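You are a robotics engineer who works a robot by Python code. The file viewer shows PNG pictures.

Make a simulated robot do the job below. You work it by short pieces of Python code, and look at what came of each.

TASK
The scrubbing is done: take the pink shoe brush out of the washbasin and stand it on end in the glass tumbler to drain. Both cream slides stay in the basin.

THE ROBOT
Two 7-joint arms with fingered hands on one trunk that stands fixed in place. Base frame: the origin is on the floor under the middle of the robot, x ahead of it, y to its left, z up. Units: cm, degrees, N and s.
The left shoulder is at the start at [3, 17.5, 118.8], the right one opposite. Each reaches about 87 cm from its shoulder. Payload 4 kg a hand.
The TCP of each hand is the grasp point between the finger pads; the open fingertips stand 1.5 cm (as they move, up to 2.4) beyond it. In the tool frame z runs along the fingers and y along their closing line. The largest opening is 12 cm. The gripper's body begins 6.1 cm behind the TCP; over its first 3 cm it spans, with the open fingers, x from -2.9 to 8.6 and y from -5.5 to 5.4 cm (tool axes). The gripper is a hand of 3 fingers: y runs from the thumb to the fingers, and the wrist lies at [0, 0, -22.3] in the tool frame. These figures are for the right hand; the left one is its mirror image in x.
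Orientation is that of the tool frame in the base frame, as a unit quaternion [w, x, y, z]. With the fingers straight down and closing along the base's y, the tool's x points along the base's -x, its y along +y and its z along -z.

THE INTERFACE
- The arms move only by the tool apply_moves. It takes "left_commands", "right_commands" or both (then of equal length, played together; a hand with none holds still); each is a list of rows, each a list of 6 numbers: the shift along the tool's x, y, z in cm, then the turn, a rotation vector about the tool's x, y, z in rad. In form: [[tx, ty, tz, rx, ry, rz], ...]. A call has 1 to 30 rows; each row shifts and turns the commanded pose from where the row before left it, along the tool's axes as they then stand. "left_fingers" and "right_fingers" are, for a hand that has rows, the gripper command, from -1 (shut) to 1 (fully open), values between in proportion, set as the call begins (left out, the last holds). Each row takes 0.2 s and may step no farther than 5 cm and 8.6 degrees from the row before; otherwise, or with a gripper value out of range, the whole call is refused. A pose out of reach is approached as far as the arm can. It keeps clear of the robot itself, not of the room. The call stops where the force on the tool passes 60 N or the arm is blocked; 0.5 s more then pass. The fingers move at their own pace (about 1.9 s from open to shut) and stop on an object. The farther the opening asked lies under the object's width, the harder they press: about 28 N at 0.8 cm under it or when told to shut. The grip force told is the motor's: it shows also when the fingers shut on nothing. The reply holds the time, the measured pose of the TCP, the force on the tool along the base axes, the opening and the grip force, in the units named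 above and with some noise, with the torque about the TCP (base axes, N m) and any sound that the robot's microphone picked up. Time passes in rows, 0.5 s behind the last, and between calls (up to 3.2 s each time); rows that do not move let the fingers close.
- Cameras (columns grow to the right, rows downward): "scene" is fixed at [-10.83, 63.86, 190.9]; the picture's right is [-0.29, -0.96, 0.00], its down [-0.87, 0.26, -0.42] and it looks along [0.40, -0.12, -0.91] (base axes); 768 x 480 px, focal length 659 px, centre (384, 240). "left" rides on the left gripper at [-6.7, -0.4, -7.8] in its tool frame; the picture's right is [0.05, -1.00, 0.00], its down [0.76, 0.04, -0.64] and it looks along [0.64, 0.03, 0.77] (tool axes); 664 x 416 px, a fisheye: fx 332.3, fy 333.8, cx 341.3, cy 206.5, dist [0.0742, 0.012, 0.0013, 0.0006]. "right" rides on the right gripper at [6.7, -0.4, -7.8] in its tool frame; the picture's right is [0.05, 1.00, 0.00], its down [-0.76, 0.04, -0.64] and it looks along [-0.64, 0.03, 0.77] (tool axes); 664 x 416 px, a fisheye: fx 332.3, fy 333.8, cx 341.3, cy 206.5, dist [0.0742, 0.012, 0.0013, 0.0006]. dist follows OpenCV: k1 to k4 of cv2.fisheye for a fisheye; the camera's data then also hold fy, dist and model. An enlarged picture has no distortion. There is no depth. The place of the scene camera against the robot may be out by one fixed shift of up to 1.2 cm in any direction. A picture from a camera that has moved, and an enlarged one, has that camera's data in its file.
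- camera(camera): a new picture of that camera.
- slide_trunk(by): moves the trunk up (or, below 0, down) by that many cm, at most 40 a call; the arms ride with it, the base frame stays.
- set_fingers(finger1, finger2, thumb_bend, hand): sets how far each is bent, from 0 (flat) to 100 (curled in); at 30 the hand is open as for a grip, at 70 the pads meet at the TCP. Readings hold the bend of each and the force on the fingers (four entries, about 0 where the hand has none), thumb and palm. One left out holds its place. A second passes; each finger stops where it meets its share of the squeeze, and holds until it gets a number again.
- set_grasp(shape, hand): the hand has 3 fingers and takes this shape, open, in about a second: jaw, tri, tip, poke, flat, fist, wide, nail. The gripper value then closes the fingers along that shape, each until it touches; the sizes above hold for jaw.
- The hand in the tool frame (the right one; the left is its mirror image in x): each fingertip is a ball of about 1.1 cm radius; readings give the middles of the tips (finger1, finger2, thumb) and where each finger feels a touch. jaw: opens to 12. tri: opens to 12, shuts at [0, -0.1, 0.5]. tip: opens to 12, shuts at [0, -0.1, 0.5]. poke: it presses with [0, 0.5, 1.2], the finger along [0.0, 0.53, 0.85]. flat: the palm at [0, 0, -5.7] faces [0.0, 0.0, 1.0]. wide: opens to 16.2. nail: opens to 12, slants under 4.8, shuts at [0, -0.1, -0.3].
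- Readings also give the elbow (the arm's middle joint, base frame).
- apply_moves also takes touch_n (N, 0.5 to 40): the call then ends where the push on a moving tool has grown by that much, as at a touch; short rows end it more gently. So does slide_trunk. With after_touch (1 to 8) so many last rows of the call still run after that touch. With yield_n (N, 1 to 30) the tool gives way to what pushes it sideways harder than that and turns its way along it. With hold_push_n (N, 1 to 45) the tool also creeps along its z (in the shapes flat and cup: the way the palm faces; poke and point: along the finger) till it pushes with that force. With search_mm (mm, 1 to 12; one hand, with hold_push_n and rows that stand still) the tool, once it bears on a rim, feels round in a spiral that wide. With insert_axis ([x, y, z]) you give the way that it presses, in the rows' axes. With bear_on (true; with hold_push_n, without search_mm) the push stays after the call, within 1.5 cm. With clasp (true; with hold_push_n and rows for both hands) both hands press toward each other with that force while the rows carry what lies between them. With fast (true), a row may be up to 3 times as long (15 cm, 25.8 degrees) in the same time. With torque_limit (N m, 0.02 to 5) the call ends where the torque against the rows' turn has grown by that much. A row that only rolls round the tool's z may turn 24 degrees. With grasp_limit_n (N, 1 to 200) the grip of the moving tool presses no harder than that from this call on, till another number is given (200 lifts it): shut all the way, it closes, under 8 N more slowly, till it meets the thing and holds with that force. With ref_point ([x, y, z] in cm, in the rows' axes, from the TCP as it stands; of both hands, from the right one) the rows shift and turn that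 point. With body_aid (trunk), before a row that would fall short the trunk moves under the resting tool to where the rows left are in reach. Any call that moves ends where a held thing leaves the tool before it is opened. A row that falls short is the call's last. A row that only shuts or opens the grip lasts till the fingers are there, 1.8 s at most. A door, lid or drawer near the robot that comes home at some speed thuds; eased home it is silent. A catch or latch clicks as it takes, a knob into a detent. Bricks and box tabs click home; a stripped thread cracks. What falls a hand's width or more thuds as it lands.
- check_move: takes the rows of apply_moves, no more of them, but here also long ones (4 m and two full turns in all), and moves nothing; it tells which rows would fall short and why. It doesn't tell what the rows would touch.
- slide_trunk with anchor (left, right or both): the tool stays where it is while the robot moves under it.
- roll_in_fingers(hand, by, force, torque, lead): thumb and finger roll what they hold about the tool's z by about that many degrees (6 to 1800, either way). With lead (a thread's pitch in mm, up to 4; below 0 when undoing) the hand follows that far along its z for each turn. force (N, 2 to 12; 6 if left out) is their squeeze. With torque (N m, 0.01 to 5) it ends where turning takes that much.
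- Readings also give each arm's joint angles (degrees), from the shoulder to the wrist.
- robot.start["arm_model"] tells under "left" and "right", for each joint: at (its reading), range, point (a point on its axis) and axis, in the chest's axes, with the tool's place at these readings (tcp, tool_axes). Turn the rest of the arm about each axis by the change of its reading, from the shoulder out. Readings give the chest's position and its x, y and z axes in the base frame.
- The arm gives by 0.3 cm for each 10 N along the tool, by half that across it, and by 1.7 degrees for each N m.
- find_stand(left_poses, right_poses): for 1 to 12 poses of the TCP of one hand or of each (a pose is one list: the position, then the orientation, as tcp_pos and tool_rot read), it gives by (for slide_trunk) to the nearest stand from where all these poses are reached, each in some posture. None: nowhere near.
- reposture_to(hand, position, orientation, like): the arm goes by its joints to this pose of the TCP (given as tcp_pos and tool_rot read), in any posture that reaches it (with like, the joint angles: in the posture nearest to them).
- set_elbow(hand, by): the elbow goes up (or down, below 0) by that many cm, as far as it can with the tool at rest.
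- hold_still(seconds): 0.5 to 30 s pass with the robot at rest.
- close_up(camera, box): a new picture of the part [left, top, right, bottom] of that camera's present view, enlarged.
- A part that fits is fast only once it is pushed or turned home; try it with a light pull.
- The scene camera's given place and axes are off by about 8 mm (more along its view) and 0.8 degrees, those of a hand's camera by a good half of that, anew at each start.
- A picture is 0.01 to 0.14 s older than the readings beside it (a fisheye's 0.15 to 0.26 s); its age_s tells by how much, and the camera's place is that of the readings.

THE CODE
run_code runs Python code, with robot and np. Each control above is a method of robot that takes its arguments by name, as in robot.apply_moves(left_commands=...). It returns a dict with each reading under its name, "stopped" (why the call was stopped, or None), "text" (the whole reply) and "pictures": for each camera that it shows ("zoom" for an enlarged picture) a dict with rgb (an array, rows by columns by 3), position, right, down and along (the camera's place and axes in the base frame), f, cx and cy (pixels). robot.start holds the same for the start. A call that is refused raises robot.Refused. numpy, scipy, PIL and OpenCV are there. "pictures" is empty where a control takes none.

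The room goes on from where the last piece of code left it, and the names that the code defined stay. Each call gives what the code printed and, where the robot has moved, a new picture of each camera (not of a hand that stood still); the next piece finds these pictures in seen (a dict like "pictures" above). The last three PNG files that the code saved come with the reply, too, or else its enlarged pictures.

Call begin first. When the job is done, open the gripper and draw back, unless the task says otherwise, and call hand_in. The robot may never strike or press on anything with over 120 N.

Request:
begin()

```text
The code runs in /workdir/runs/start0.
clock: 0.0
left_tcp_pos: [3.94, 56.21, 106.7]
left_tool_rot: [0.0, -0.001, 1.0, 0.0]
left_force: [-0.5, 0.9, -0.3]
left_torque: [0.01, -0.03, -0.02]
left_gripper_width: 11.99
left_grasp_force: 0.0
left_shape: jaw
left_bend: [30.0, 30.0, 30.0]
left_finger forces: [0.0, 0.0, 0.1, 0.1, 0.1, 0.0]
left_fingertips: [[-1.46, 7.08, 0.49], [1.48, 7.15, 0.47], [0.04, -7.23, 0.32]]
left_joint angles: [70.8, 0.3, -17.8, 116.1, -0.6, 43.6, 1.7]
left_elbow: [3.25, 32.15, 149.21]
right_tcp_pos: [37.78, 2.4, 112.32]
right_tool_rot: [0.0, 0.001, 1.0, 0.0]
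right_force: [-0.3, -0.3, 1.3]
right_torque: [0.03, 0.0, 0.02]
right_gripper_width: 12.01
right_grasp_force: 0.0
right_shape: jaw
right_bend: [30.0, 30.0, 30.0]
right_finger forces: [0.0, 0.1, 0.1, 0.0, 0.0, 0.0]
right_fingertips: [[1.58, 7.03, 0.49], [-1.5, 6.97, 0.51], [0.03, -7.13, 0.36]]
right_joint angles: [-41.8, 27.7, -9.0, 109.2, -15.2, 55.5, -46.6]
right_elbow: [17.38, -15.71, 149.09]
trunk travel left (down, up): [-25.0, 29.0]
chest position: [-0.05, 0.01, 118.77]
chest axes: [[1.0, 0.0, -0.0002], [0.0, 1.0, -0.0001], [0.0002, 0.0001, 1.0]]
at 0 s; pictures: scene, right, left
```

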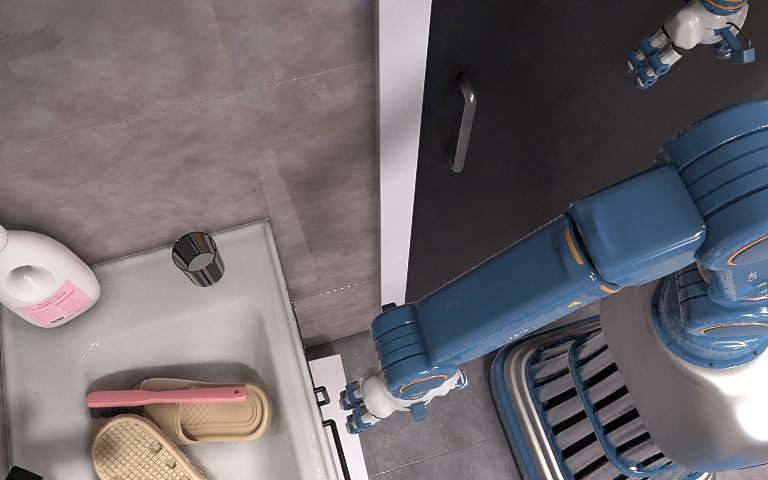

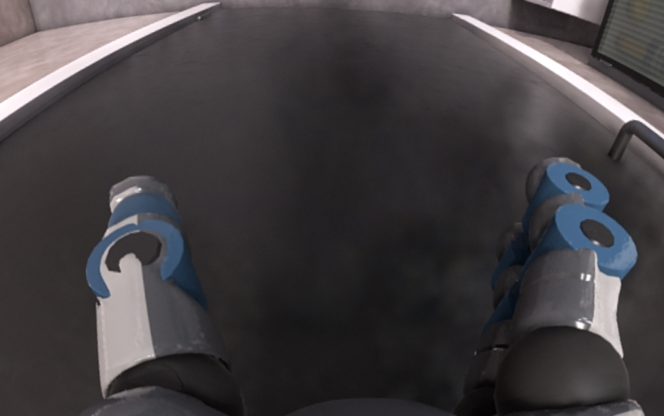

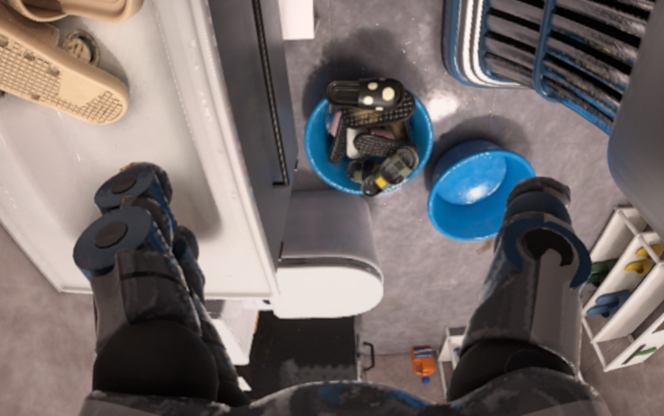

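```python
print(robot.start.keys())
print(robot.start["arm_model"])
for k,v in robot.start['pictures'].items():
    print(k,{a:b for a,b in v.items() if a!='rgb'})
r=robot.close_up(camera='scene',box=[60,330,300,480])
print(r['text'])
r2=robot.close_up(camera='scene',box=[140,210,268,300])
```

```text
dict_keys(['stopped', 'text', 'clock', 'left_tcp_pos', 'left_tool_rot', 'left_force', 'left_torque', 'left_gripper_width', 'left_grasp_force', 'left_shape', 'left_bend', 'left_finger forces', 'left_fingertips', 'left_joint angles', 'left_elbow', 'right_tcp_pos', 'right_tool_rot', 'right_force', 'right_torque', 'right_gripper_width', 'right_grasp_force', 'right_shape', 'right_bend', 'right_finger forces', 'right_fingertips', 'right_joint angles', 'right_elbow', 'trunk travel left (down, up)', 'chest position', 'chest axes', 'pictures', 'arm_model'])
{'left': {'at': [70.81, 0.27, -17.84, 116.14, -0.55, 43.55, 1.7], 'range': [[-129.0, 129.0], [-84.0, 118.0], [-147.0, 147.0], [2.0, 147.0], [-164.0, 164.0], [-115.0, 115.0], [-172.0, 172.0]], 'point': [[2.98, 12.01, -15.01], [2.98, 17.49, 0.02], [2.99, 20.96, 9.38], [3.11, 32.42, 29.98], [3.35, 41.8, 25.34], [3.78, 56.18, 10.2], [3.78, 56.18, 3.2]], 'axis': [[-0.0002, 0.3428, 0.9394], [-0.9444, 0.3087, -0.1129], [-0.0014, -0.347, -0.9379], [-0.9997, 0.0225, -0.0069], [-0.0205, -0.6887, 0.7247], [-0.9996, 0.0295, -0.0002], [-0.0002, -0.0001, 1.0]], 'slides': [False, False, False, False, False, False, False], 'tcp': [3.78, 56.18, -12.06], 'tool_axes': [[-1.0, 0.0, -0.0002], [0.0, 1.0, 0.0001], [0.0002, 0.0001, -1.0]]}, 'right': {'at': [-41.76, 27.74, -8.98, 109.24, -15.18, 55.53, -46.64], 'range': [[-129.0, 129.0], [-84.0, 118.0], [-147.0, 147.0], [2.0, 147.0], [-164.0, 164.0], [-115.0, 115.0], [-172.0, 172.0]], 'point': [[2.98, -12.02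, -15.01], [2.98, -17.51, 0.02], [6.44, -17.63, 9.38], [17.25, -15.78, 30.25], [25.22, -9.55, 27.55], [37.74, 2.28, 15.73], [37.75, 2.28, 8.73]], 'axis': [[0.0002, 0.343, -0.9394], [-0.6661, 0.7007, 0.2557], [0.3471, -0.0123, 0.9378], [-0.5549, 0.8034, 0.2159], [0.5995, 0.5661, -0.5658], [-0.6865, 0.7271, 0.0], [0.0002, 0.0002, -1.0]], 'slides': [False, False, False, False, False, False, False], 'tcp': [37.75, 2.28, -6.53], 'tool_axes': [[-1.0, 0.0, -0.0002], [0.0, 1.0, 0.0002], [0.0002, 0.0002, -1.0]]}}
scene {'position': array([-10.83,  63.86, 190.9 ]), 'right': array([-0.2902, -0.957 ,  0.    ]), 'down': array([-0.8689,  0.2635, -0.419 ]), 'along': array([ 0.401 , -0.1216, -0.908 ]), 'f': 659.4, 'cx': 384.0, 'cy': 240.0, 'age_s': 0.084}
right {'position': array([ 31.15,   1.93, 120.21]), 'right': array([-0.0531,  0.9985, -0.0017]), 'down': array([0.7646, 0.0417, 0.6431]), 'along': array([ 0.6423,  0.0329, -0.7658]), 'f': 332.3, 'cx': 341.3, 'cy': 206.5, 'fy': 333.8, 'dist': array([0.0742, 0.012 , 0.0013, 0.0006]), 'model': 'fisheye', 'age_s': 0.242}
left {'position': array([ 10.61,  55.83, 114.45]), 'right': array([-0.0546, -0.9985,  0.0013]), 'down': array([-0.7644,  0.0427,  0.6433]), 'along': array([-0.6425,  0.034 , -0.7656]), 'f': 332.3, 'cx': 341.3, 'cy': 206.5, 'fy': 333.8, 'dist': array([0.0742, 0.012 , 0.0013, 0.0006]), 'model': 'fisheye', 'age_s': 0.213}
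3.20 times; it has an f, cx and cy of its own
at 0 s; pictures: 002_zoom.png, 003_zoom.png
```

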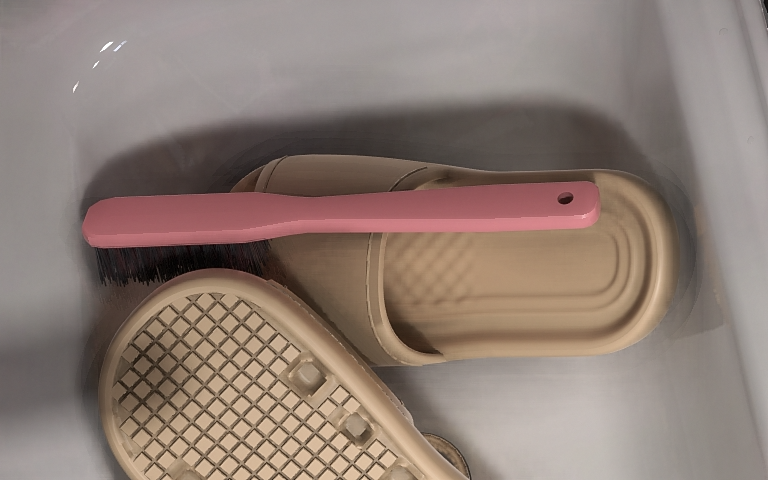

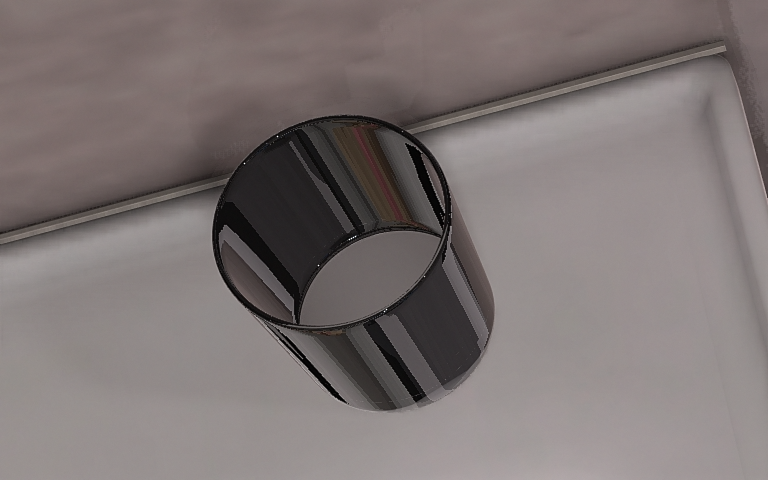

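```python
import cv2
from PIL import Image
from scipy.spatial.transform import Rotation as Rot
np.set_printoptions(precision=2,suppress=True)
def q2R(q): return Rot.from_quat([q[1],q[2],q[3],q[0]]).as_matrix()
def R2q(R):
    q=Rot.from_matrix(R).as_quat(); return [float(q[3]),float(q[0]),float(q[1]),float(q[2])]
def ray(p,u,v):
    if p.get('model')=='fisheye':
        K=np.array([[p['f'],0,p['cx']],[0,p['fy'],p['cy']],[0,0,1.]])
        x=(u-p['cx'])/p['f']; y=(v-p['cy'])/p['fy']; td=np.hypot(x,y); t=td; k=p['dist']
        for i in range(20):
            t=td/(1+k[0]*t**2+k[1]*t**4+k[2]*t**6+k[3]*t**8)
        s=np.sin(t)/max(td,1e-9); d=np.array([x*s,y*s,np.cos(t)])
    else:
        d=np.array([(u-p['cx'])/p['f'],(v-p['cy'])/p['f'],1.])
    d=d[0]*np.array(p['right'])+d[1]*np.array(p['down'])+d[2]*np.array(p['along'])
    return np.array(p['position'],float),d/np.linalg.norm(d)
def proj(p,X):
    d=np.array(X,float)-p['position']; c=np.array([d@p['right'],d@p['down'],d@p['along']])
    if p.get('model')=='fisheye':
        r=np.hypot(c[0],c[1]); t=np.arctan2(r,c[2]); k=p['dist']
        td=t*(1+k[0]*t**2+k[1]*t**4+k[2]*t**6+k[3]*t**8)
        return np.array([p['cx']+p['f']*td*c[0]/r,p['cy']+p['fy']*td*c[1]/r])
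    return np.array([p['cx']+p['f']*c[0]/c[2],p['cy']+p['f']*c[1]/c[2]])
def atz(p,u,v,z):
    o,d=ray(p,u,v); return o+d*(z-o[2])/d[2]
def tri(obs):
    A=np.zeros((3,3));b=np.zeros(3);rs=[]
    for p,u,v in obs:
        o,d=ray(p,u,v);M=np.eye(3)-np.outer(d,d);A+=M;b+=M@o;rs.append((o,M))
    X=np.linalg.solve(A,b)
    return X,[round(float(np.linalg.norm(M@(X-o))),2) for o,M in rs]
S0=robot.start['pictures']['scene'];L0=robot.start['pictures']['left']
Zb=r['pictures']['zoom'];Zg=r2['pictures']['zoom']
for n,(u,v) in dict(corner=(268,220),glass=(205,270),bh=(87,400),bt=(247,393),fauc=(20,472),backc=(0,300),front=(330,480)).items():
    print(n,[atz(S0,u,v,z) for z in (75,85,95)])
Image.fromarray(S0['rgb']).resize((1536,960),Image.LANCZOS).save('s.png')
Image.fromarray(L0['rgb']).resize((1328,832),Image.LANCZOS).save('l.png')
```

```text
corner [array([51.1 , 68.88, 75.  ]), array([45.76, 68.44, 85.  ]), array([40.41, 68.01, 95.  ])]
glass [array([44.21, 82.63, 75.  ]), array([39.46, 81.01, 85.  ]), array([34.71, 79.39, 95.  ])]
bh [array([ 26.  , 106.72,  75.  ]), array([ 22.83, 103.02,  85.  ]), array([19.65, 99.32, 95.  ])]
bt [array([19.11, 79.81, 75.  ]), array([16.53, 78.44, 85.  ]), array([13.94, 77.06, 95.  ])]
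fauc [array([ 17.23, 118.7 ,  75.  ]), array([ 14.81, 113.97,  85.  ]), array([ 12.38, 109.24,  95.  ])]
backc [array([ 49.31, 120.17,  75.  ]), array([ 44.12, 115.31,  85.  ]), array([ 38.93, 110.45,  95.  ])]
front [array([ 1.03, 69.62, 75.  ]), array([ 0.01, 69.12, 85.  ]), array([-1.02, 68.62, 95.  ])]
at 0 s; pictures: s.png, l.png
```

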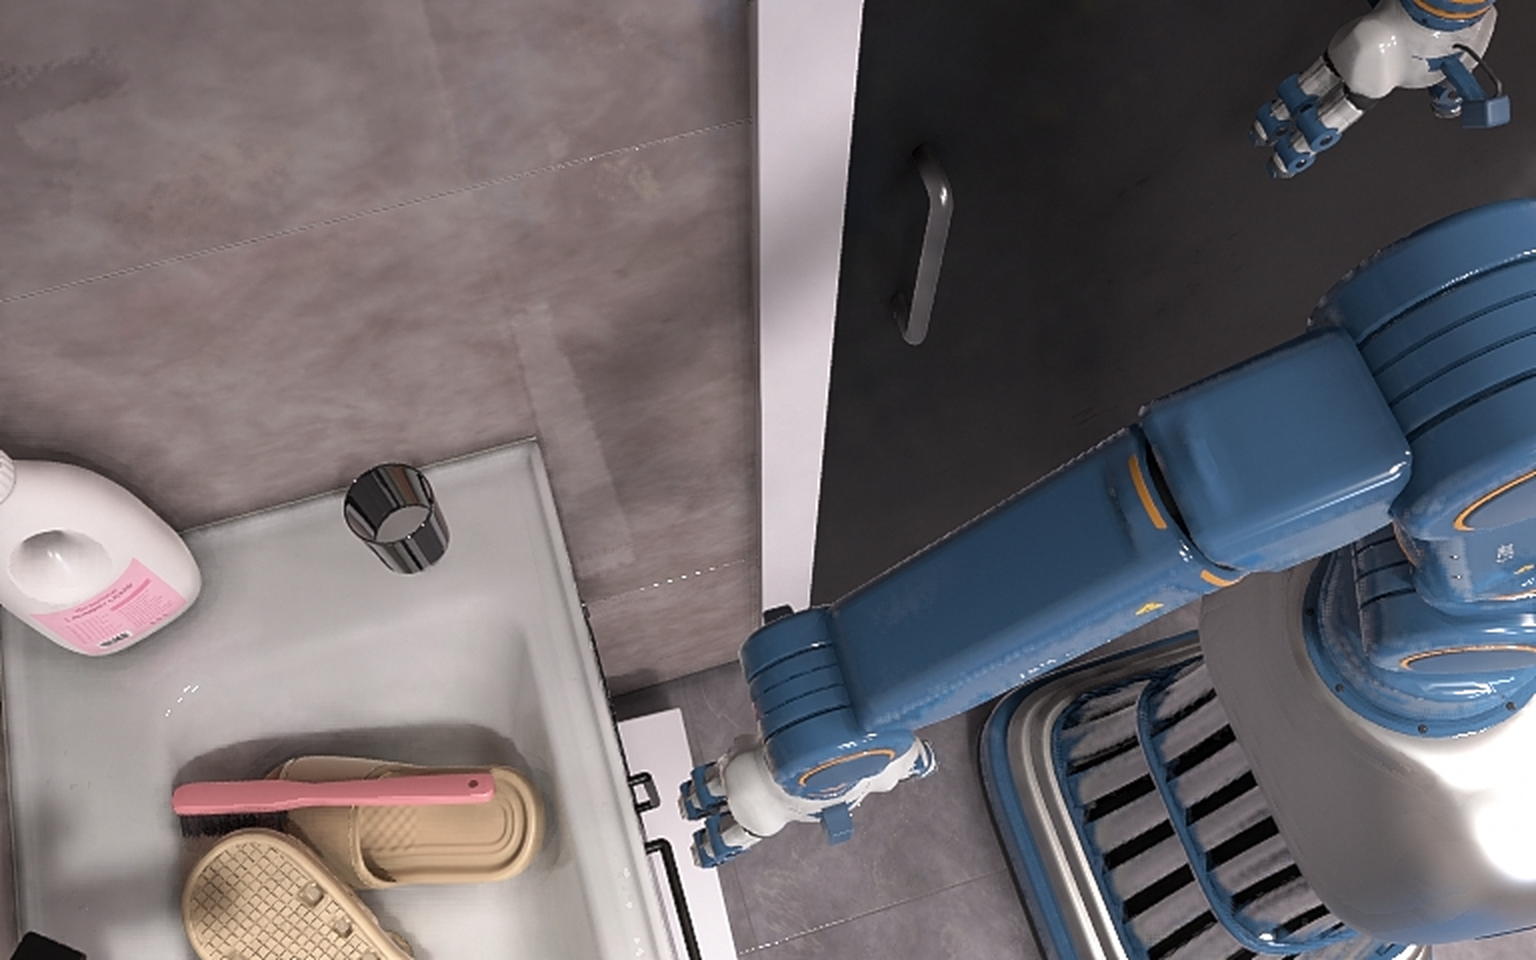

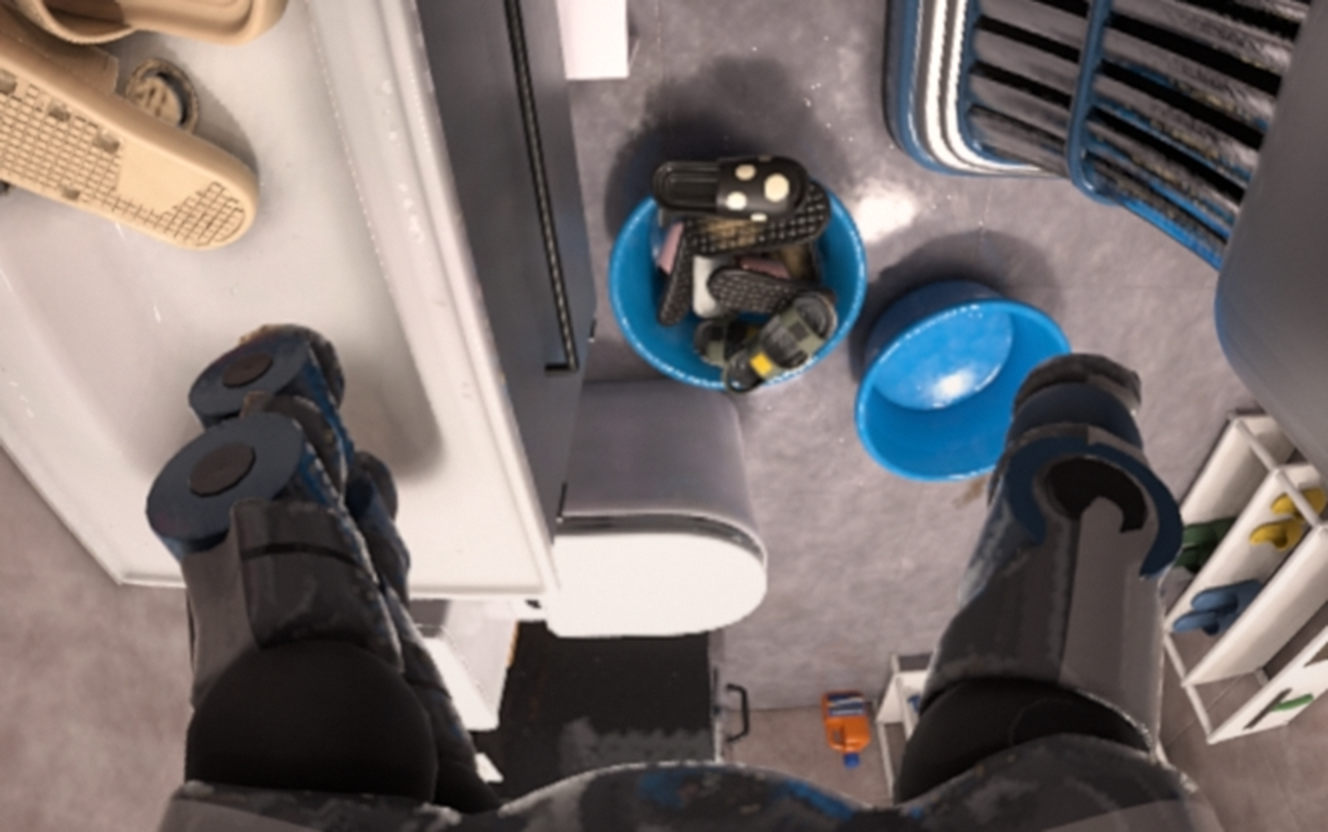

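```python
last=robot.start
def pose(r=None):
    r=r or last
    return np.array(r['left_tcp_pos'],float),q2R(r['left_tool_rot'])
def rows_to(p0,R0,p1,R1,step=3.0,dstep=6.0,n=None):
    rv=Rot.from_matrix(R0.T@R1).as_rotvec()
    if n is None: n=int(max(1,np.ceil(np.linalg.norm(np.array(p1)-p0)/step),np.ceil(np.degrees(np.linalg.norm(rv))/dstep)))
    rows=[];R=R0.copy();dp=(np.array(p1,float)-p0)/n
    for i in range(n):
        rows.append([float(a) for a in np.r_[R.T@dp,rv/n]]);R=R@Rot.from_rotvec(rv/n).as_matrix()
    return rows
def show(r):
    print('stopped',r.get('stopped'),'| pos',r['left_tcp_pos'],'rot',r['left_tool_rot'],'F',r['left_force'],'T',r['left_torque'],'w',r['left_gripper_width'],'g',r['left_grasp_force'],'\n  q',r['left_joint angles'],'elbow',r['left_elbow'],'chest',r['chest position'],'ff',r['left_finger forces'])
def go(p1,R1=None,step=3.0,dstep=6.0,check=False,**kw):
    global last
    p0,R0=pose()
    if R1 is None:R1=R0
    rows=rows_to(p0,R0,p1,R1,step,dstep)
    if check:
        print(robot.check_move(left_commands=rows[:30])['text']);return
    for i in range(0,len(rows),30):
        last=robot.apply_moves(left_commands=rows[i:i+30],**kw)
        if last['stopped']:break
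    show(last);return last
def Rt(t,yaw=0,roll=0):
    t=np.radians(t)
    z=np.array([0,np.sin(t),-np.cos(t)]);x=np.array([0,-np.cos(t),-np.sin(t)])
    R=np.c_[x,np.cross(z,x),z]
    return Rot.from_euler('z',yaw,degrees=True).as_matrix()@R@Rot.from_euler('z',roll,degrees=True).as_matrix()
go([16,78,108],Rt(40),check=True)
```

```text
every row is in reach
left fingertips at the last pose, as now bent (base frame): [[8.8, 79.4, 108.6], [8.8, 77.2, 106.7], [23.1, 78.1, 107.8]]
at 0 s; pictures: scene
```

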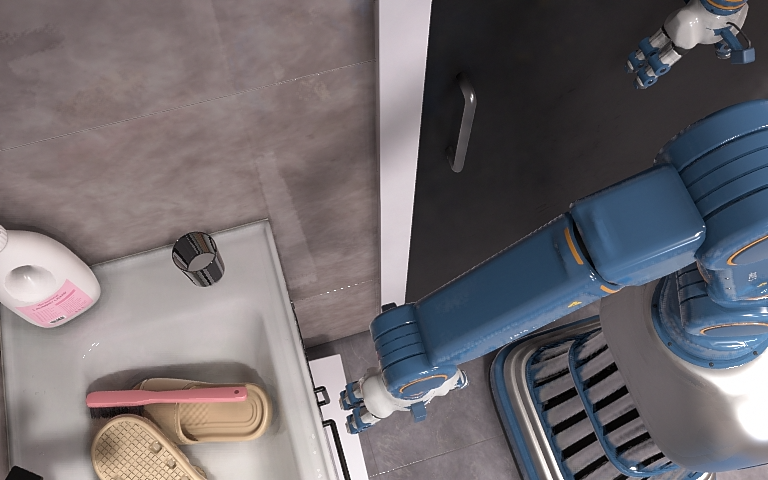

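```python
go([16,78,108],Rt(40))
robot.hold_still(seconds=0.5)
V1=robot.camera(camera='left')['pictures']['left']
Image.fromarray(V1['rgb']).resize((1328,832),Image.LANCZOS).save('l.png')
```

```text
stopped None | pos [15.9, 77.94, 108.02] rot [0.243, -0.664, 0.664, 0.243] F [0.7, 0.3, -0.3] T [0.01, 0.02, 0.01] w 11.99 g 0.0 
  q [35.1, 23.9, -49.5, 96.0, 14.4, 8.9, 95.2] elbow [14.17, 38.02, 142.63] chest [-0.06, -0.0, 118.77] ff [0.1, 0.0, 0.0, 0.1, 0.0, 0.1]
at 5 s; pictures: scene, left, l.png
```

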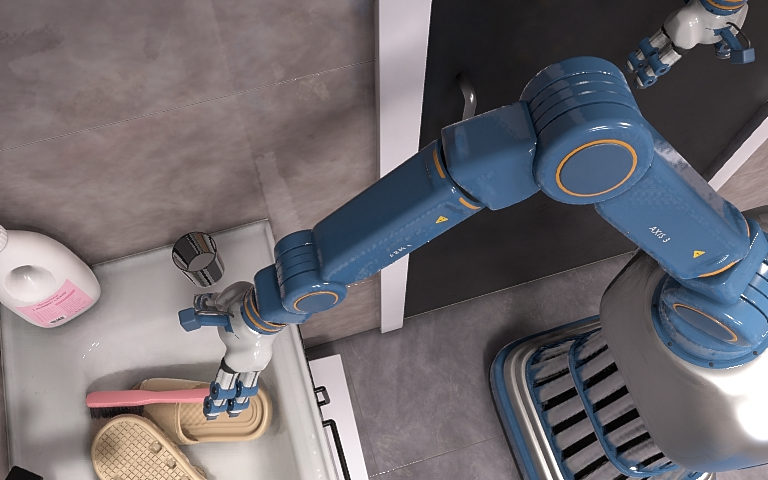

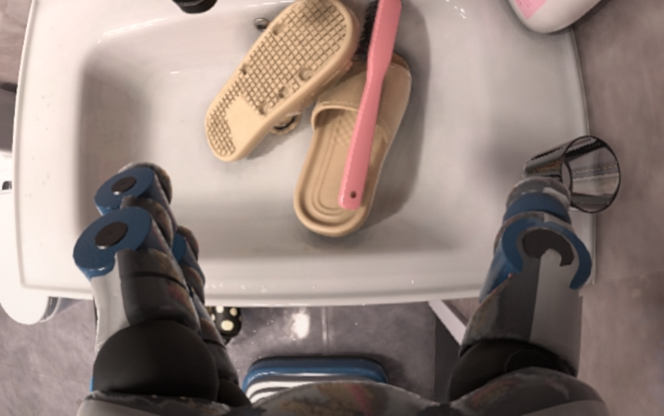

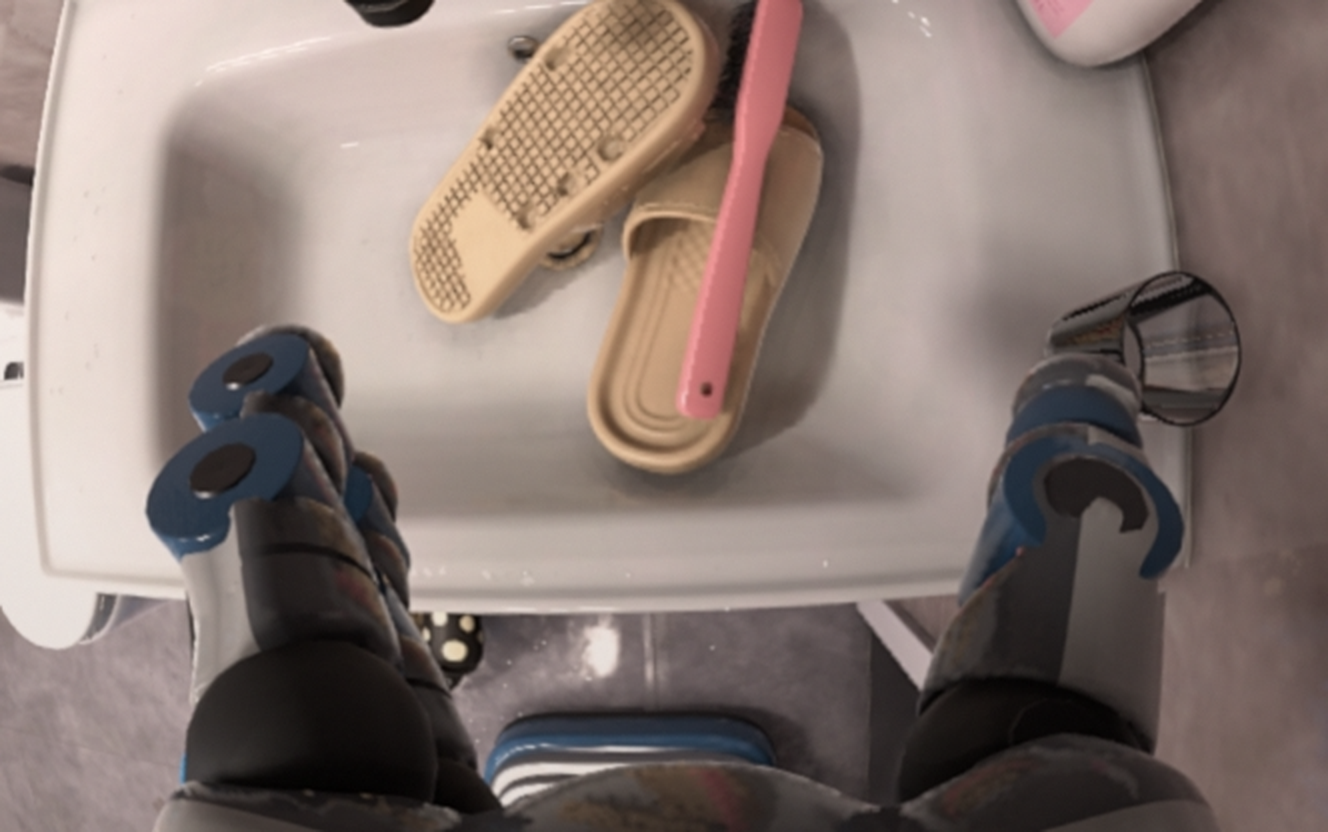

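```python
def snap(name):
    global last
    last=robot.hold_still(seconds=0.5)
    V=robot.camera(camera='left')['pictures']['left']
    Image.fromarray(V['rgb']).resize((1328,832),Image.LANCZOS).save(name+'.png');return V
go([4,83,106],Rt(55));V2=snap('v2')
go([29,82,108],Rt(55));V3=snap('v3')
```

```text
stopped None | pos [4.1, 82.95, 105.95] rot [0.325, -0.627, 0.629, 0.326] F [-0.3, 0.2, -0.4] T [0.01, -0.01, 0.01] w 11.99 g 0.1 
  q [80.7, 23.4, -10.3, 98.6, -4.5, -16.6, 98.0] elbow [5.03, 42.92, 140.71] chest [-0.01, 0.02, 118.78] ff [0.0, 0.1, 0.0, 0.0, 0.1, 0.0]
stopped None | pos [29.01, 82.06, 108.03] rot [-0.329, 0.627, -0.627, -0.323] F [0.3, -0.4, -0.1] T [0.02, 0.01, 0.0] w 11.99 g 0.0 
  q [20.2, 49.1, -69.0, 82.0, 51.5, 4.8, 84.6] elbow [26.32, 36.23, 134.11] chest [-0.02, 0.01, 118.78] ff [0.0, 0.0, 0.0, 0.1, 0.0, 0.1]
at 9 s; pictures: scene, left, v2.png, v3.png
```

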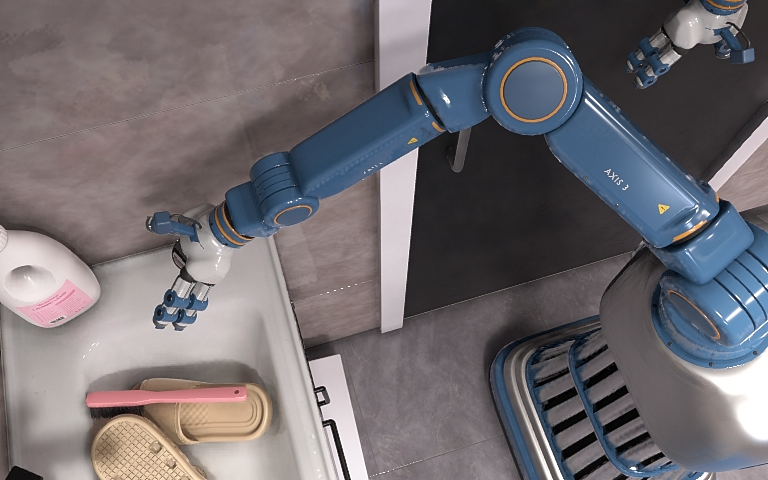

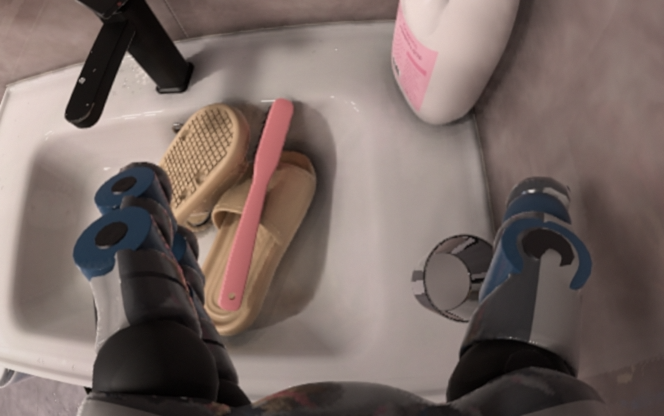

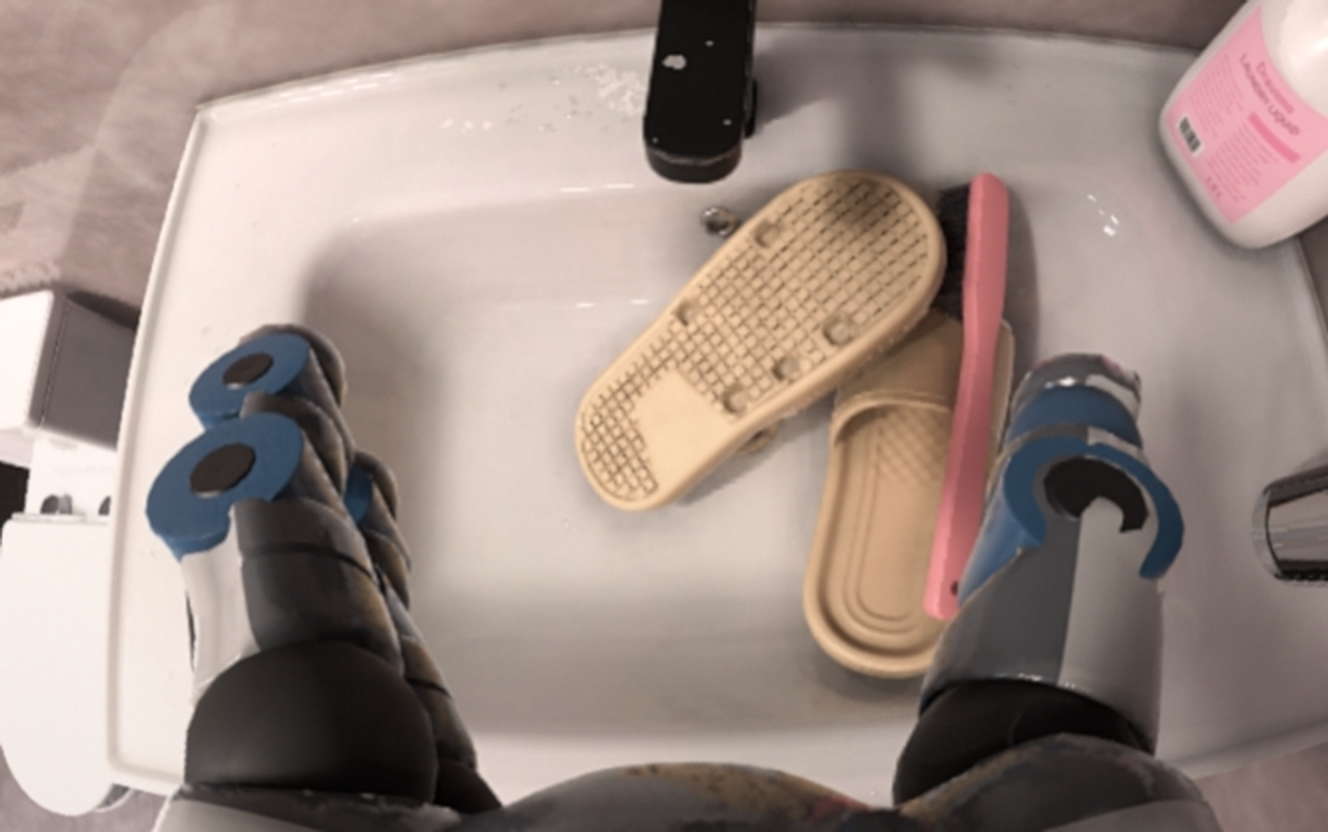

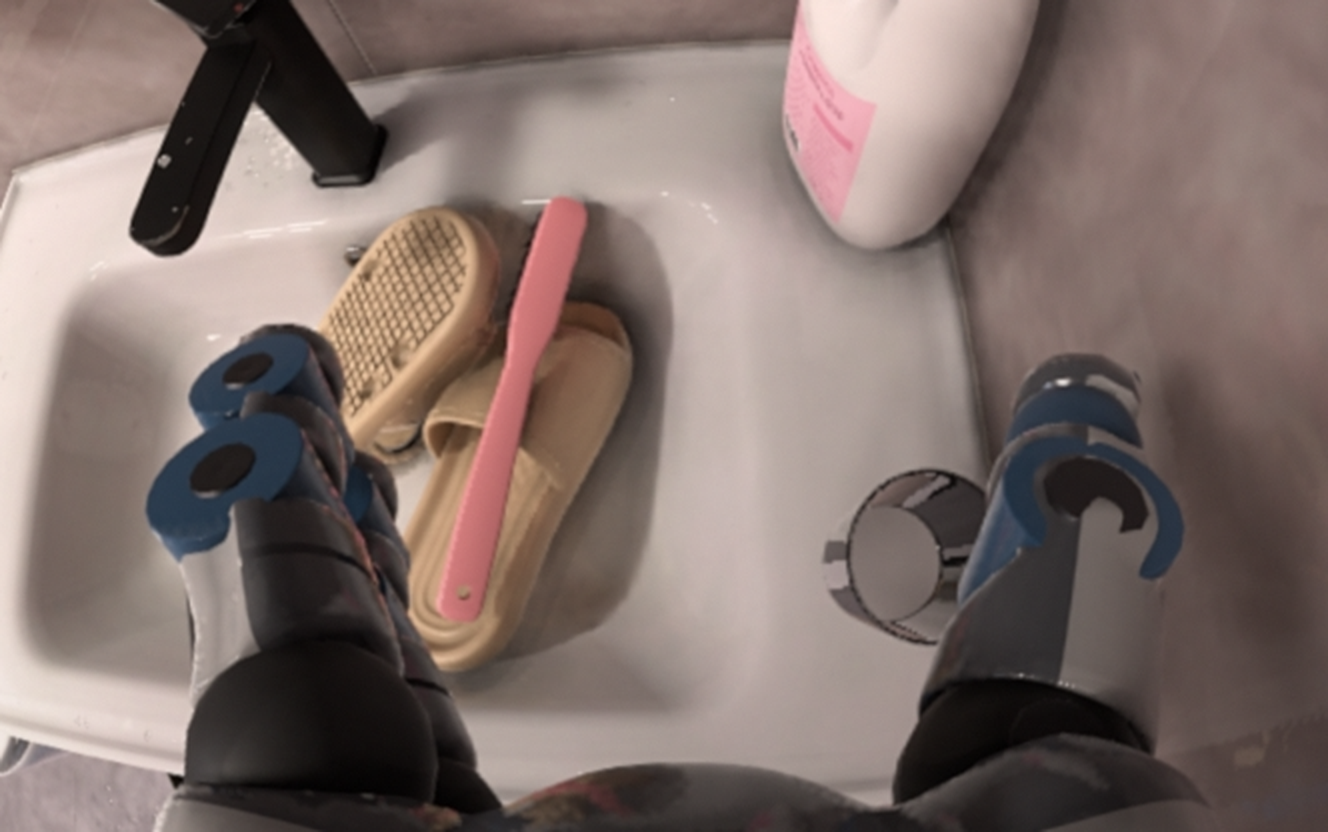

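```python
h=lambda V,u,v:(V,(u-0.5)/2,(v-0.5)/2)
print('hole',tri([h(V1,706,389),h(V2,955,589),h(V3,463,594)]),tri([h(V1,706,389),h(V2,955,589),h(V3,463,594),(Zb,565,198)]))
print('handle end',tri([h(V1,702,416),h(V2,948,616),h(V3,459,618)]))
print('head tip',tri([h(V2,990,175),h(V3,567,199)]),tri([h(V2,990,175),h(V3,567,199),(Zb,86,216)]))
print('neck',tri([h(V1,752,160),h(V2,985,345),h(V3,520,372)]))
print('tap mark',tri([h(V2,675,62),h(V3,164,160)]))
print('overflow',tri([h(V1,521,47),h(V2,717,221),h(V3,354,255)]))
print('back left corner',tri([h(V2,199,106),h(V3,14,172)]))
print('strap corner',tri([h(V1,636,210),h(V2,840,402),h(V3,428,420)]))
print('heel',tri([h(V1,665,473),h(V2,885,677),h(V3,452,672)]))
# tumbler rim fit
from scipy.optimize import least_squares
rimZ=[(Zg,u,v) for u,v in [(340,116),(400,128),(440,170),(451,215),(430,270),(380,311),(310,328),(250,310),(216,262),(216,210),(250,155),(295,124)]]
rim1=[h(V1,u,v) for u,v in [(1178,272),(1215,290),(1239,340),(1232,390),(1195,423),(1150,410),(1128,350),(1135,295)]]
rim3=[h(V3,u,v) for u,v in [(930,470),(880,485),(850,535),(850,580),(880,622),(925,641),(975,484)]]
def res(x,obs):
    out=[]
    for p,u,v in obs:
        X=atz(p,u,v,x[2]);out.append(np.hypot(X[0]-x[0],X[1]-x[1])-x[3])
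    return out
for o in (rim1+rim3,rim1+rim3+rimZ):
    s=least_squares(res,[39,81,95,3.7],args=(o,));print(s.x,np.abs(s.fun).max())
```

```text
hole (array([16.23, 79.35, 83.5 ]), [0.1, 0.04, 0.07]) (array([16.5 , 79.51, 84.61]), [0.42, 0.62, 0.17, 0.92])
handle end (array([15.91, 78.02, 83.16]), [0.17, 0.06, 0.12])
head tip (array([ 21.75, 102.21,  84.19]), [0.01, 0.01]) (array([ 22.28, 102.48,  84.45]), [0.63, 0.62, 1.21])
neck (array([19.29, 91.52, 83.94]), [0.11, 0.19, 0.1])
tap mark (array([ 3.91, 98.89, 96.92]), [0.06, 0.06])
overflow (array([  5.55, 101.87,  80.25]), [0.15, 0.12, 0.22])
back left corner (array([-32.56, 114.34,  84.1 ]), [0.02, 0.02])
strap corner (array([12.21, 90.19, 79.56]), [0.3, 0.17, 0.15])
heel (array([13.61, 74.64, 78.53]), [0.14, 0.08, 0.06])
[38.25 80.17 91.72  3.46] 0.22194971638090477
[39.37 80.54 91.27  3.73] 1.1979369116197032
at 9 s; pictures: none, as the robot has not moved
```

```python
E=np.array([15.91,78.02,83.0]);H=np.array([21.75,102.21,83.8]);b=(H-E)/np.linalg.norm(H-E)
print(b,np.linalg.norm(H-E))
def Rg(t,roll):
    up=np.array([0,0,1.]);up=up-b*(up@b);up/=np.linalg.norm(up)
    up=Rot.from_rotvec(b*np.radians(roll)).apply(up)
    t=np.radians(t)
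    z=-up*np.cos(t)+b*np.sin(t);x=-b*np.cos(t)-up*np.sin(t)
    return np.c_[x,np.cross(z,x),z]
print(Rg(30,18))
for s in (12,13,14):
    for t in (24,27,30,33,36):
        P=E+b*s;R=Rg(t,15)
        W=P-22.3*R[:,2]
        print(s,t,W,round(np.hypot(W[0]-2.95,W[1]-17.5),1),robot.find_stand(left_poses=[list(map(float,P))+R2q(R)])['text'][:150])
print('wall',tri([h(V1,1140,58),h(V2,1297,238),h(V3,946,225)]))
print([atz(V3,(u-.5)/2,(v-.5)/2,84) for u,v in [(946,225),(965,300),(985,440),(880,248)]],[atz(V1,(u-.5)/2,(v-.5)/2,84) for u,v in [(1140,58),(1175,250),(1189,560),(700,610),(1090,66)]])
```

```text
[0.23 0.97 0.03] 24.89782520623036
[[-0.35 -0.93 -0.14]
 [-0.79  0.21  0.57]
 [-0.5   0.31 -0.81]]
12 24 [ 21.57  79.01 102.76] 64.3 by: None
12 27 [ 21.2   78.04 102.24] 63.2 by: None
12 30 [ 20.83  77.09 101.67] 62.2 by: None
12 33 [ 20.45  76.18 101.05] 61.2 by: None
12 36 [ 20.06  75.3  100.38] 60.3 by: -20.0
13 24 [ 21.81  79.99 102.79] 65.3 by: None
13 27 [ 21.44  79.01 102.27] 64.2 by: None
13 30 [ 21.06  78.06 101.7 ] 63.2 by: None
13 33 [ 20.68  77.15 101.08] 62.2 by: None
13 36 [ 20.29  76.28 100.41] 61.3 by: None
14 24 [ 22.04  80.96 102.83] 66.3 by: None
14 27 [ 21.67  79.98 102.31] 65.2 by: None
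14 30 [ 21.3   79.03 101.74] 64.2 by: None
14 33 [ 20.91  78.12 101.12] 63.2 by: None
14 36 [ 20.53  77.25 100.45] 62.3 by: None
wall (array([44.13, 98.79, 84.53]), [0.27, 0.21, 0.44])
[array([44.54, 99.61, 84.  ]), array([44.79, 94.64, 84.  ]), array([44.62, 86.4 , 84.  ]), array([40.13, 98.06, 84.  ])] [array([44.31, 98.84, 84.  ]), array([44.57, 86.47, 84.  ]), array([44.78, 68.08, 84.  ]), array([15.43, 67.67, 84.  ]), array([40.4 , 97.87, 84.  ])]
at 9 s; pictures: scene
```

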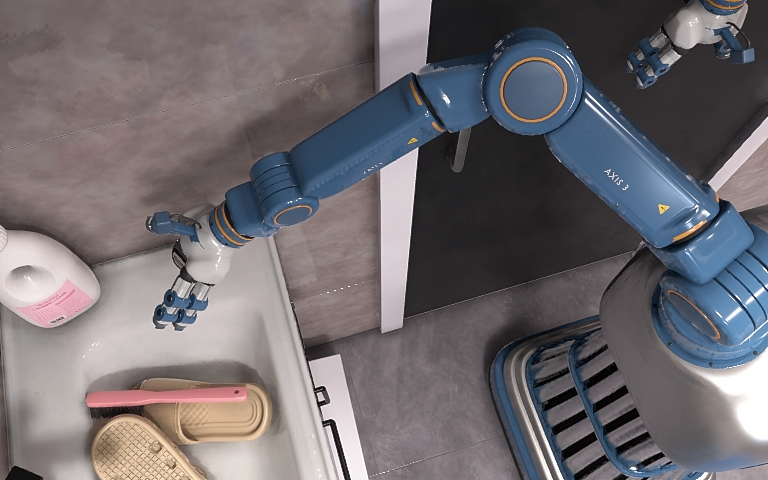

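```python
go([20,82,102],Rg(42,10))
last=robot.slide_trunk(by=-17,anchor='left');show(last);print(last['right_tcp_pos'],last['right_force'])
for s in (12,13,14):
    for t in (28,31,34,37):
        P=E+b*s;R=Rg(t,15)
        p0,R0=pose()
        print(s,t,robot.check_move(left_commands=rows_to(p0,R0,P,R))['text'].split('left fingertips')[0][:300])
```

```text
stopped None | pos [20.09, 81.64, 102.2] rot [0.242, -0.547, 0.745, 0.294] F [-0.1, -0.8, 0.7] T [0.01, 0.02, 0.01] w 11.99 g 0.0 
  q [44.6, 35.0, -38.5, 87.7, 35.0, 0.6, 62.5] elbow [16.64, 42.05, 137.43] chest [-0.06, -0.0, 118.78] ff [0.1, 0.1, 0.0, 0.1, 0.1, 0.0]
stopped None | pos [20.12, 81.8, 102.16] rot [0.243, -0.548, 0.745, 0.294] F [0.0, 0.0, 0.5] T [0.0, 0.0, 0.0] w 11.99 g 0.0 
  q [22.4, 27.4, -68.4, 79.8, 27.5, 24.6, 72.3] elbow [16.83, 36.13, 125.56] chest [0.02, -0.01, 101.82] ff [0.0, 0.0, 0.1, 0.0, 0.1, 0.1]
[37.86, 2.34, 95.34] [0.5, 0.0, -0.1]
12 28 every row is in reach

12 31 every row is in reach

12 34 every row is in reach

12 37 every row is in reach

13 28 every row is in reach

13 31 every row is in reach

13 34 every row is in reach

13 37 every row is in reach

14 28 left hand would fall short: row 8 (row 8: the arm is stretched; short by 0.5 cm and 0.0 degrees; no clear posture reaches the last pose from here; it does with the tool turned by [28.0, -6.0, -8.0] degrees about the base axes; with body_aid the robot looks for a place from which the rows are in reac
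14 31 every row is in reach

14 34 every row is in reach

14 37 every row is in reach
at 14 s; pictures: scene, right, left
```

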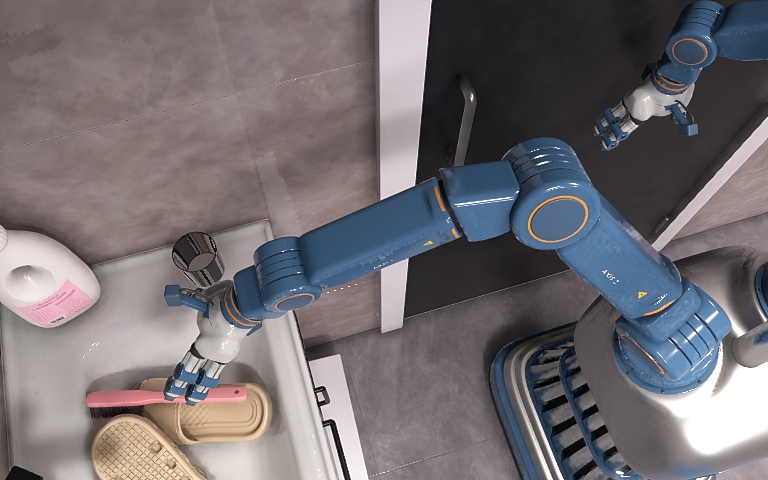

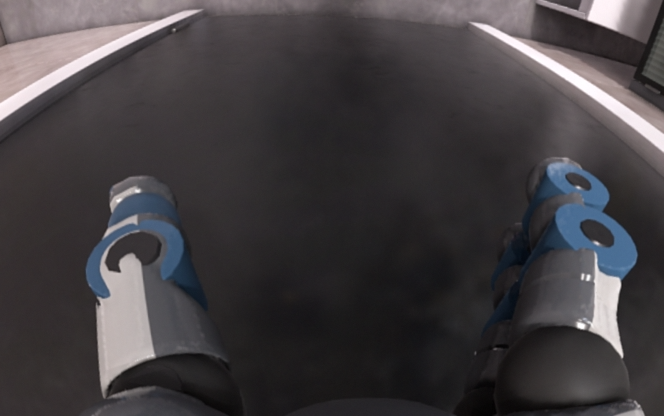

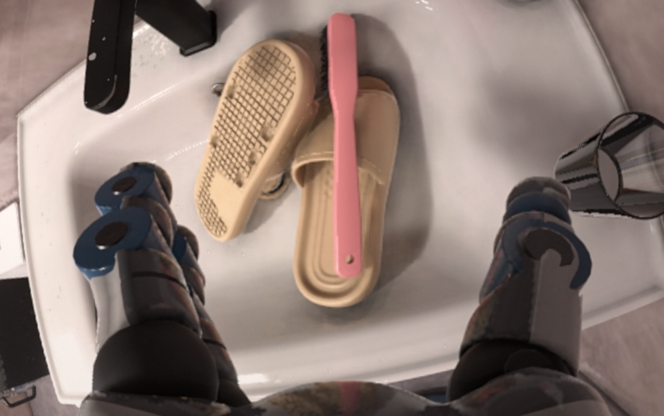

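```python
def zoom(cam,box,name):
    z=robot.close_up(camera=cam,box=box)['pictures']['zoom'];Image.fromarray(z['rgb']).save(name+'.png');return z
def zoomat(cam,X,half,name,V=None):
    V=robot.camera(camera=cam)['pictures'][cam]
    u,v=proj(V,X);W,Hh=V['rgb'].shape[1],V['rgb'].shape[0]
    hh=half*Hh/W
    u=np.clip(u,half,W-half);v=np.clip(v,hh,Hh-hh)
    return zoom(cam,[int(u-half),int(v-hh),int(u+half),int(v+hh)],name)
P=E+b*13
R=Rg(36,-15);go(P-R[:,2]*10+[0,0,1],R);last=robot.hold_still(seconds=0.5)
Za=zoomat('left',P,140,'za')
R=Rg(36,30);go(P-R[:,2]*10+[0,0,1],R);last=robot.hold_still(seconds=0.5)
Zc=zoomat('left',P,140,'zc')
```

```text
stopped None | pos [15.34, 85.16, 91.95] rot [0.329, -0.611, 0.713, 0.102] F [0.6, 0.4, 0.0] T [-0.01, 0.0, -0.02] w 11.99 g 0.0 
  q [65.5, 31.0, -31.2, 71.8, 60.7, 35.7, 45.3] elbow [9.64, 44.48, 120.83] chest [0.04, -0.03, 101.82] ff [0.0, 0.0, 0.0, 0.0, 0.0, 0.1]
stopped None | pos [21.38, 83.64, 91.38] rot [0.091, -0.505, 0.765, 0.388] F [-0.2, -0.5, -0.2] T [0.02, 0.03, 0.04] w 11.99 g 0.0 
  q [26.5, 53.9, -76.8, 70.5, 25.9, 28.1, 82.7] elbow [25.91, 38.4, 114.4] chest [-0.0, -0.01, 101.82] ff [0.0, 0.0, 0.0, 0.0, 0.0, 0.0]
at 18 s; pictures: scene, left, za.png, zc.png
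```

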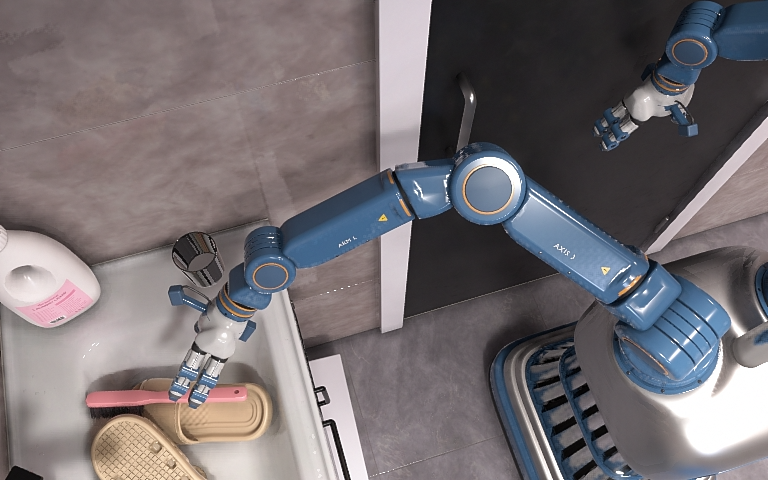

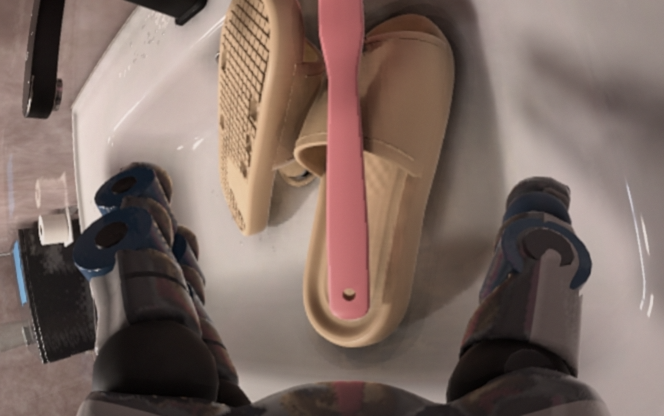

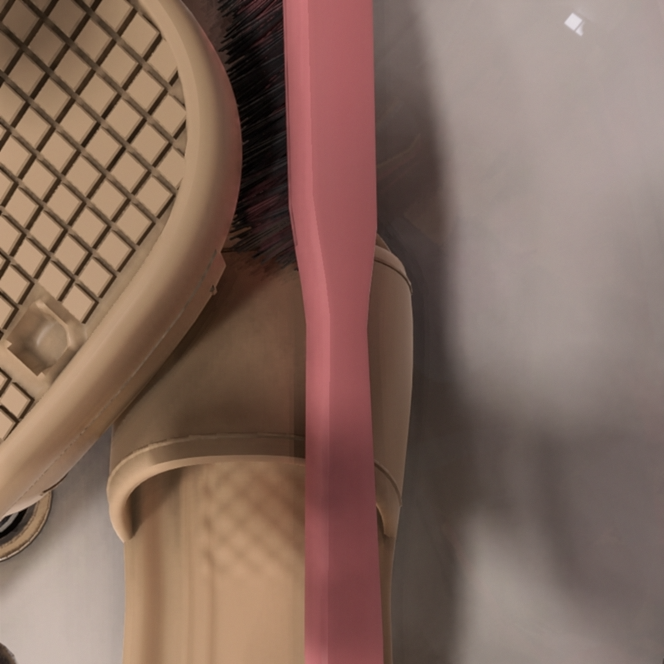

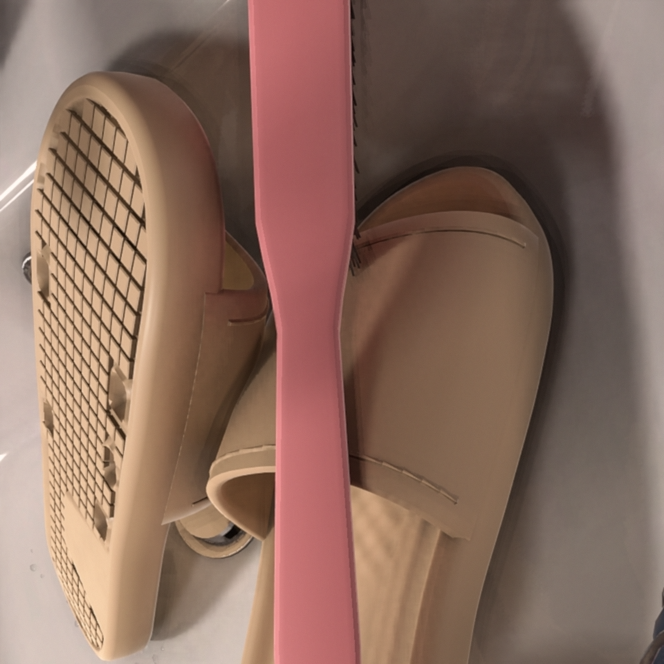

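```python
pts={}
for n,a,c in [('shL',(314,207),(259,225)),('neckL',(330,322),(279,322)),('shR',(377,222),(352,218)),('neckR',(367,325),(338,318))]:
    X,e=tri([(Za,*a),(Zc,*c)]);pts[n]=X;print(n,X,e,'s',(X-E)@b)
# strap rear edge: match curve by epipolar search
def curve(pl,n=200):
    pl=np.array(pl,float);d=np.r_[0,np.cumsum(np.linalg.norm(np.diff(pl,axis=0),axis=1))];s=np.linspace(0,d[-1],n)
    return np.c_[np.interp(s,d,pl[:,0]),np.interp(s,d,pl[:,1])]
cc=curve([(211,470),(222,457),(245,449),(275,445),(350,456),(400,468),(455,500)])
for a in [(125,460),(160,442),(200,436),(250,434),(300,436),(378,463),(400,492)]:
    best=min(((tri([(Za,*a),(Zc,*c)]),tuple(c.round())) for c in cc),key=lambda t:t[0][1][0])
    print(a,best)
print('other slide strap corner',tri([(Za,221,254),(Zc,205,294)]))
print('other slide peg',tri([(Za,45,335),(Zc,118,392)]))
```

```text
shL [18.95 93.82 85.41] [0.01, 0.01] s 16.140131252056754
neckL [18.7  91.26 85.12] [0.12, 0.12] s 13.581905225956012
shR [20.95 93.61 84.13] [0.12, 0.12] s 16.363076776505018
neckR [19.94 91.16 84.21] [0.03, 0.03] s 13.746738617188134
(125, 460) ((array([12.56, 91.99, 67.85]), [0.0, 0.0]), (np.float64(368.0), np.float64(460.0)))
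(160, 442) ((array([14.06, 90.76, 76.96]), [0.0, 0.0]), (np.float64(305.0), np.float64(449.0)))
(200, 436) ((array([14.95, 89.61, 82.63]), [0.0, 0.0]), (np.float64(241.0), np.float64(450.0)))
(250, 434) ((array([16.22, 89.23, 83.16]), [0.02, 0.02]), (np.float64(265.0), np.float64(446.0)))
(300, 436) ((array([17.16, 88.61, 84.86]), [0.01, 0.01]), (np.float64(262.0), np.float64(447.0)))
(378, 463) ((array([19.46, 87.57, 83.46]), [0.0, 0.0]), (np.float64(367.0), np.float64(460.0)))
(400, 492) ((array([20.45, 86.66, 81.85]), [0.0, 0.0]), (np.float64(431.0), np.float64(486.0)))
other slide strap corner (array([16.49, 93.34, 84.9 ]), [0.0, 0.0])
other slide peg (array([11.9 , 92.49, 84.3 ]), [0.02, 0.02])
at 18 s; pictures: none, as the robot has not moved
```

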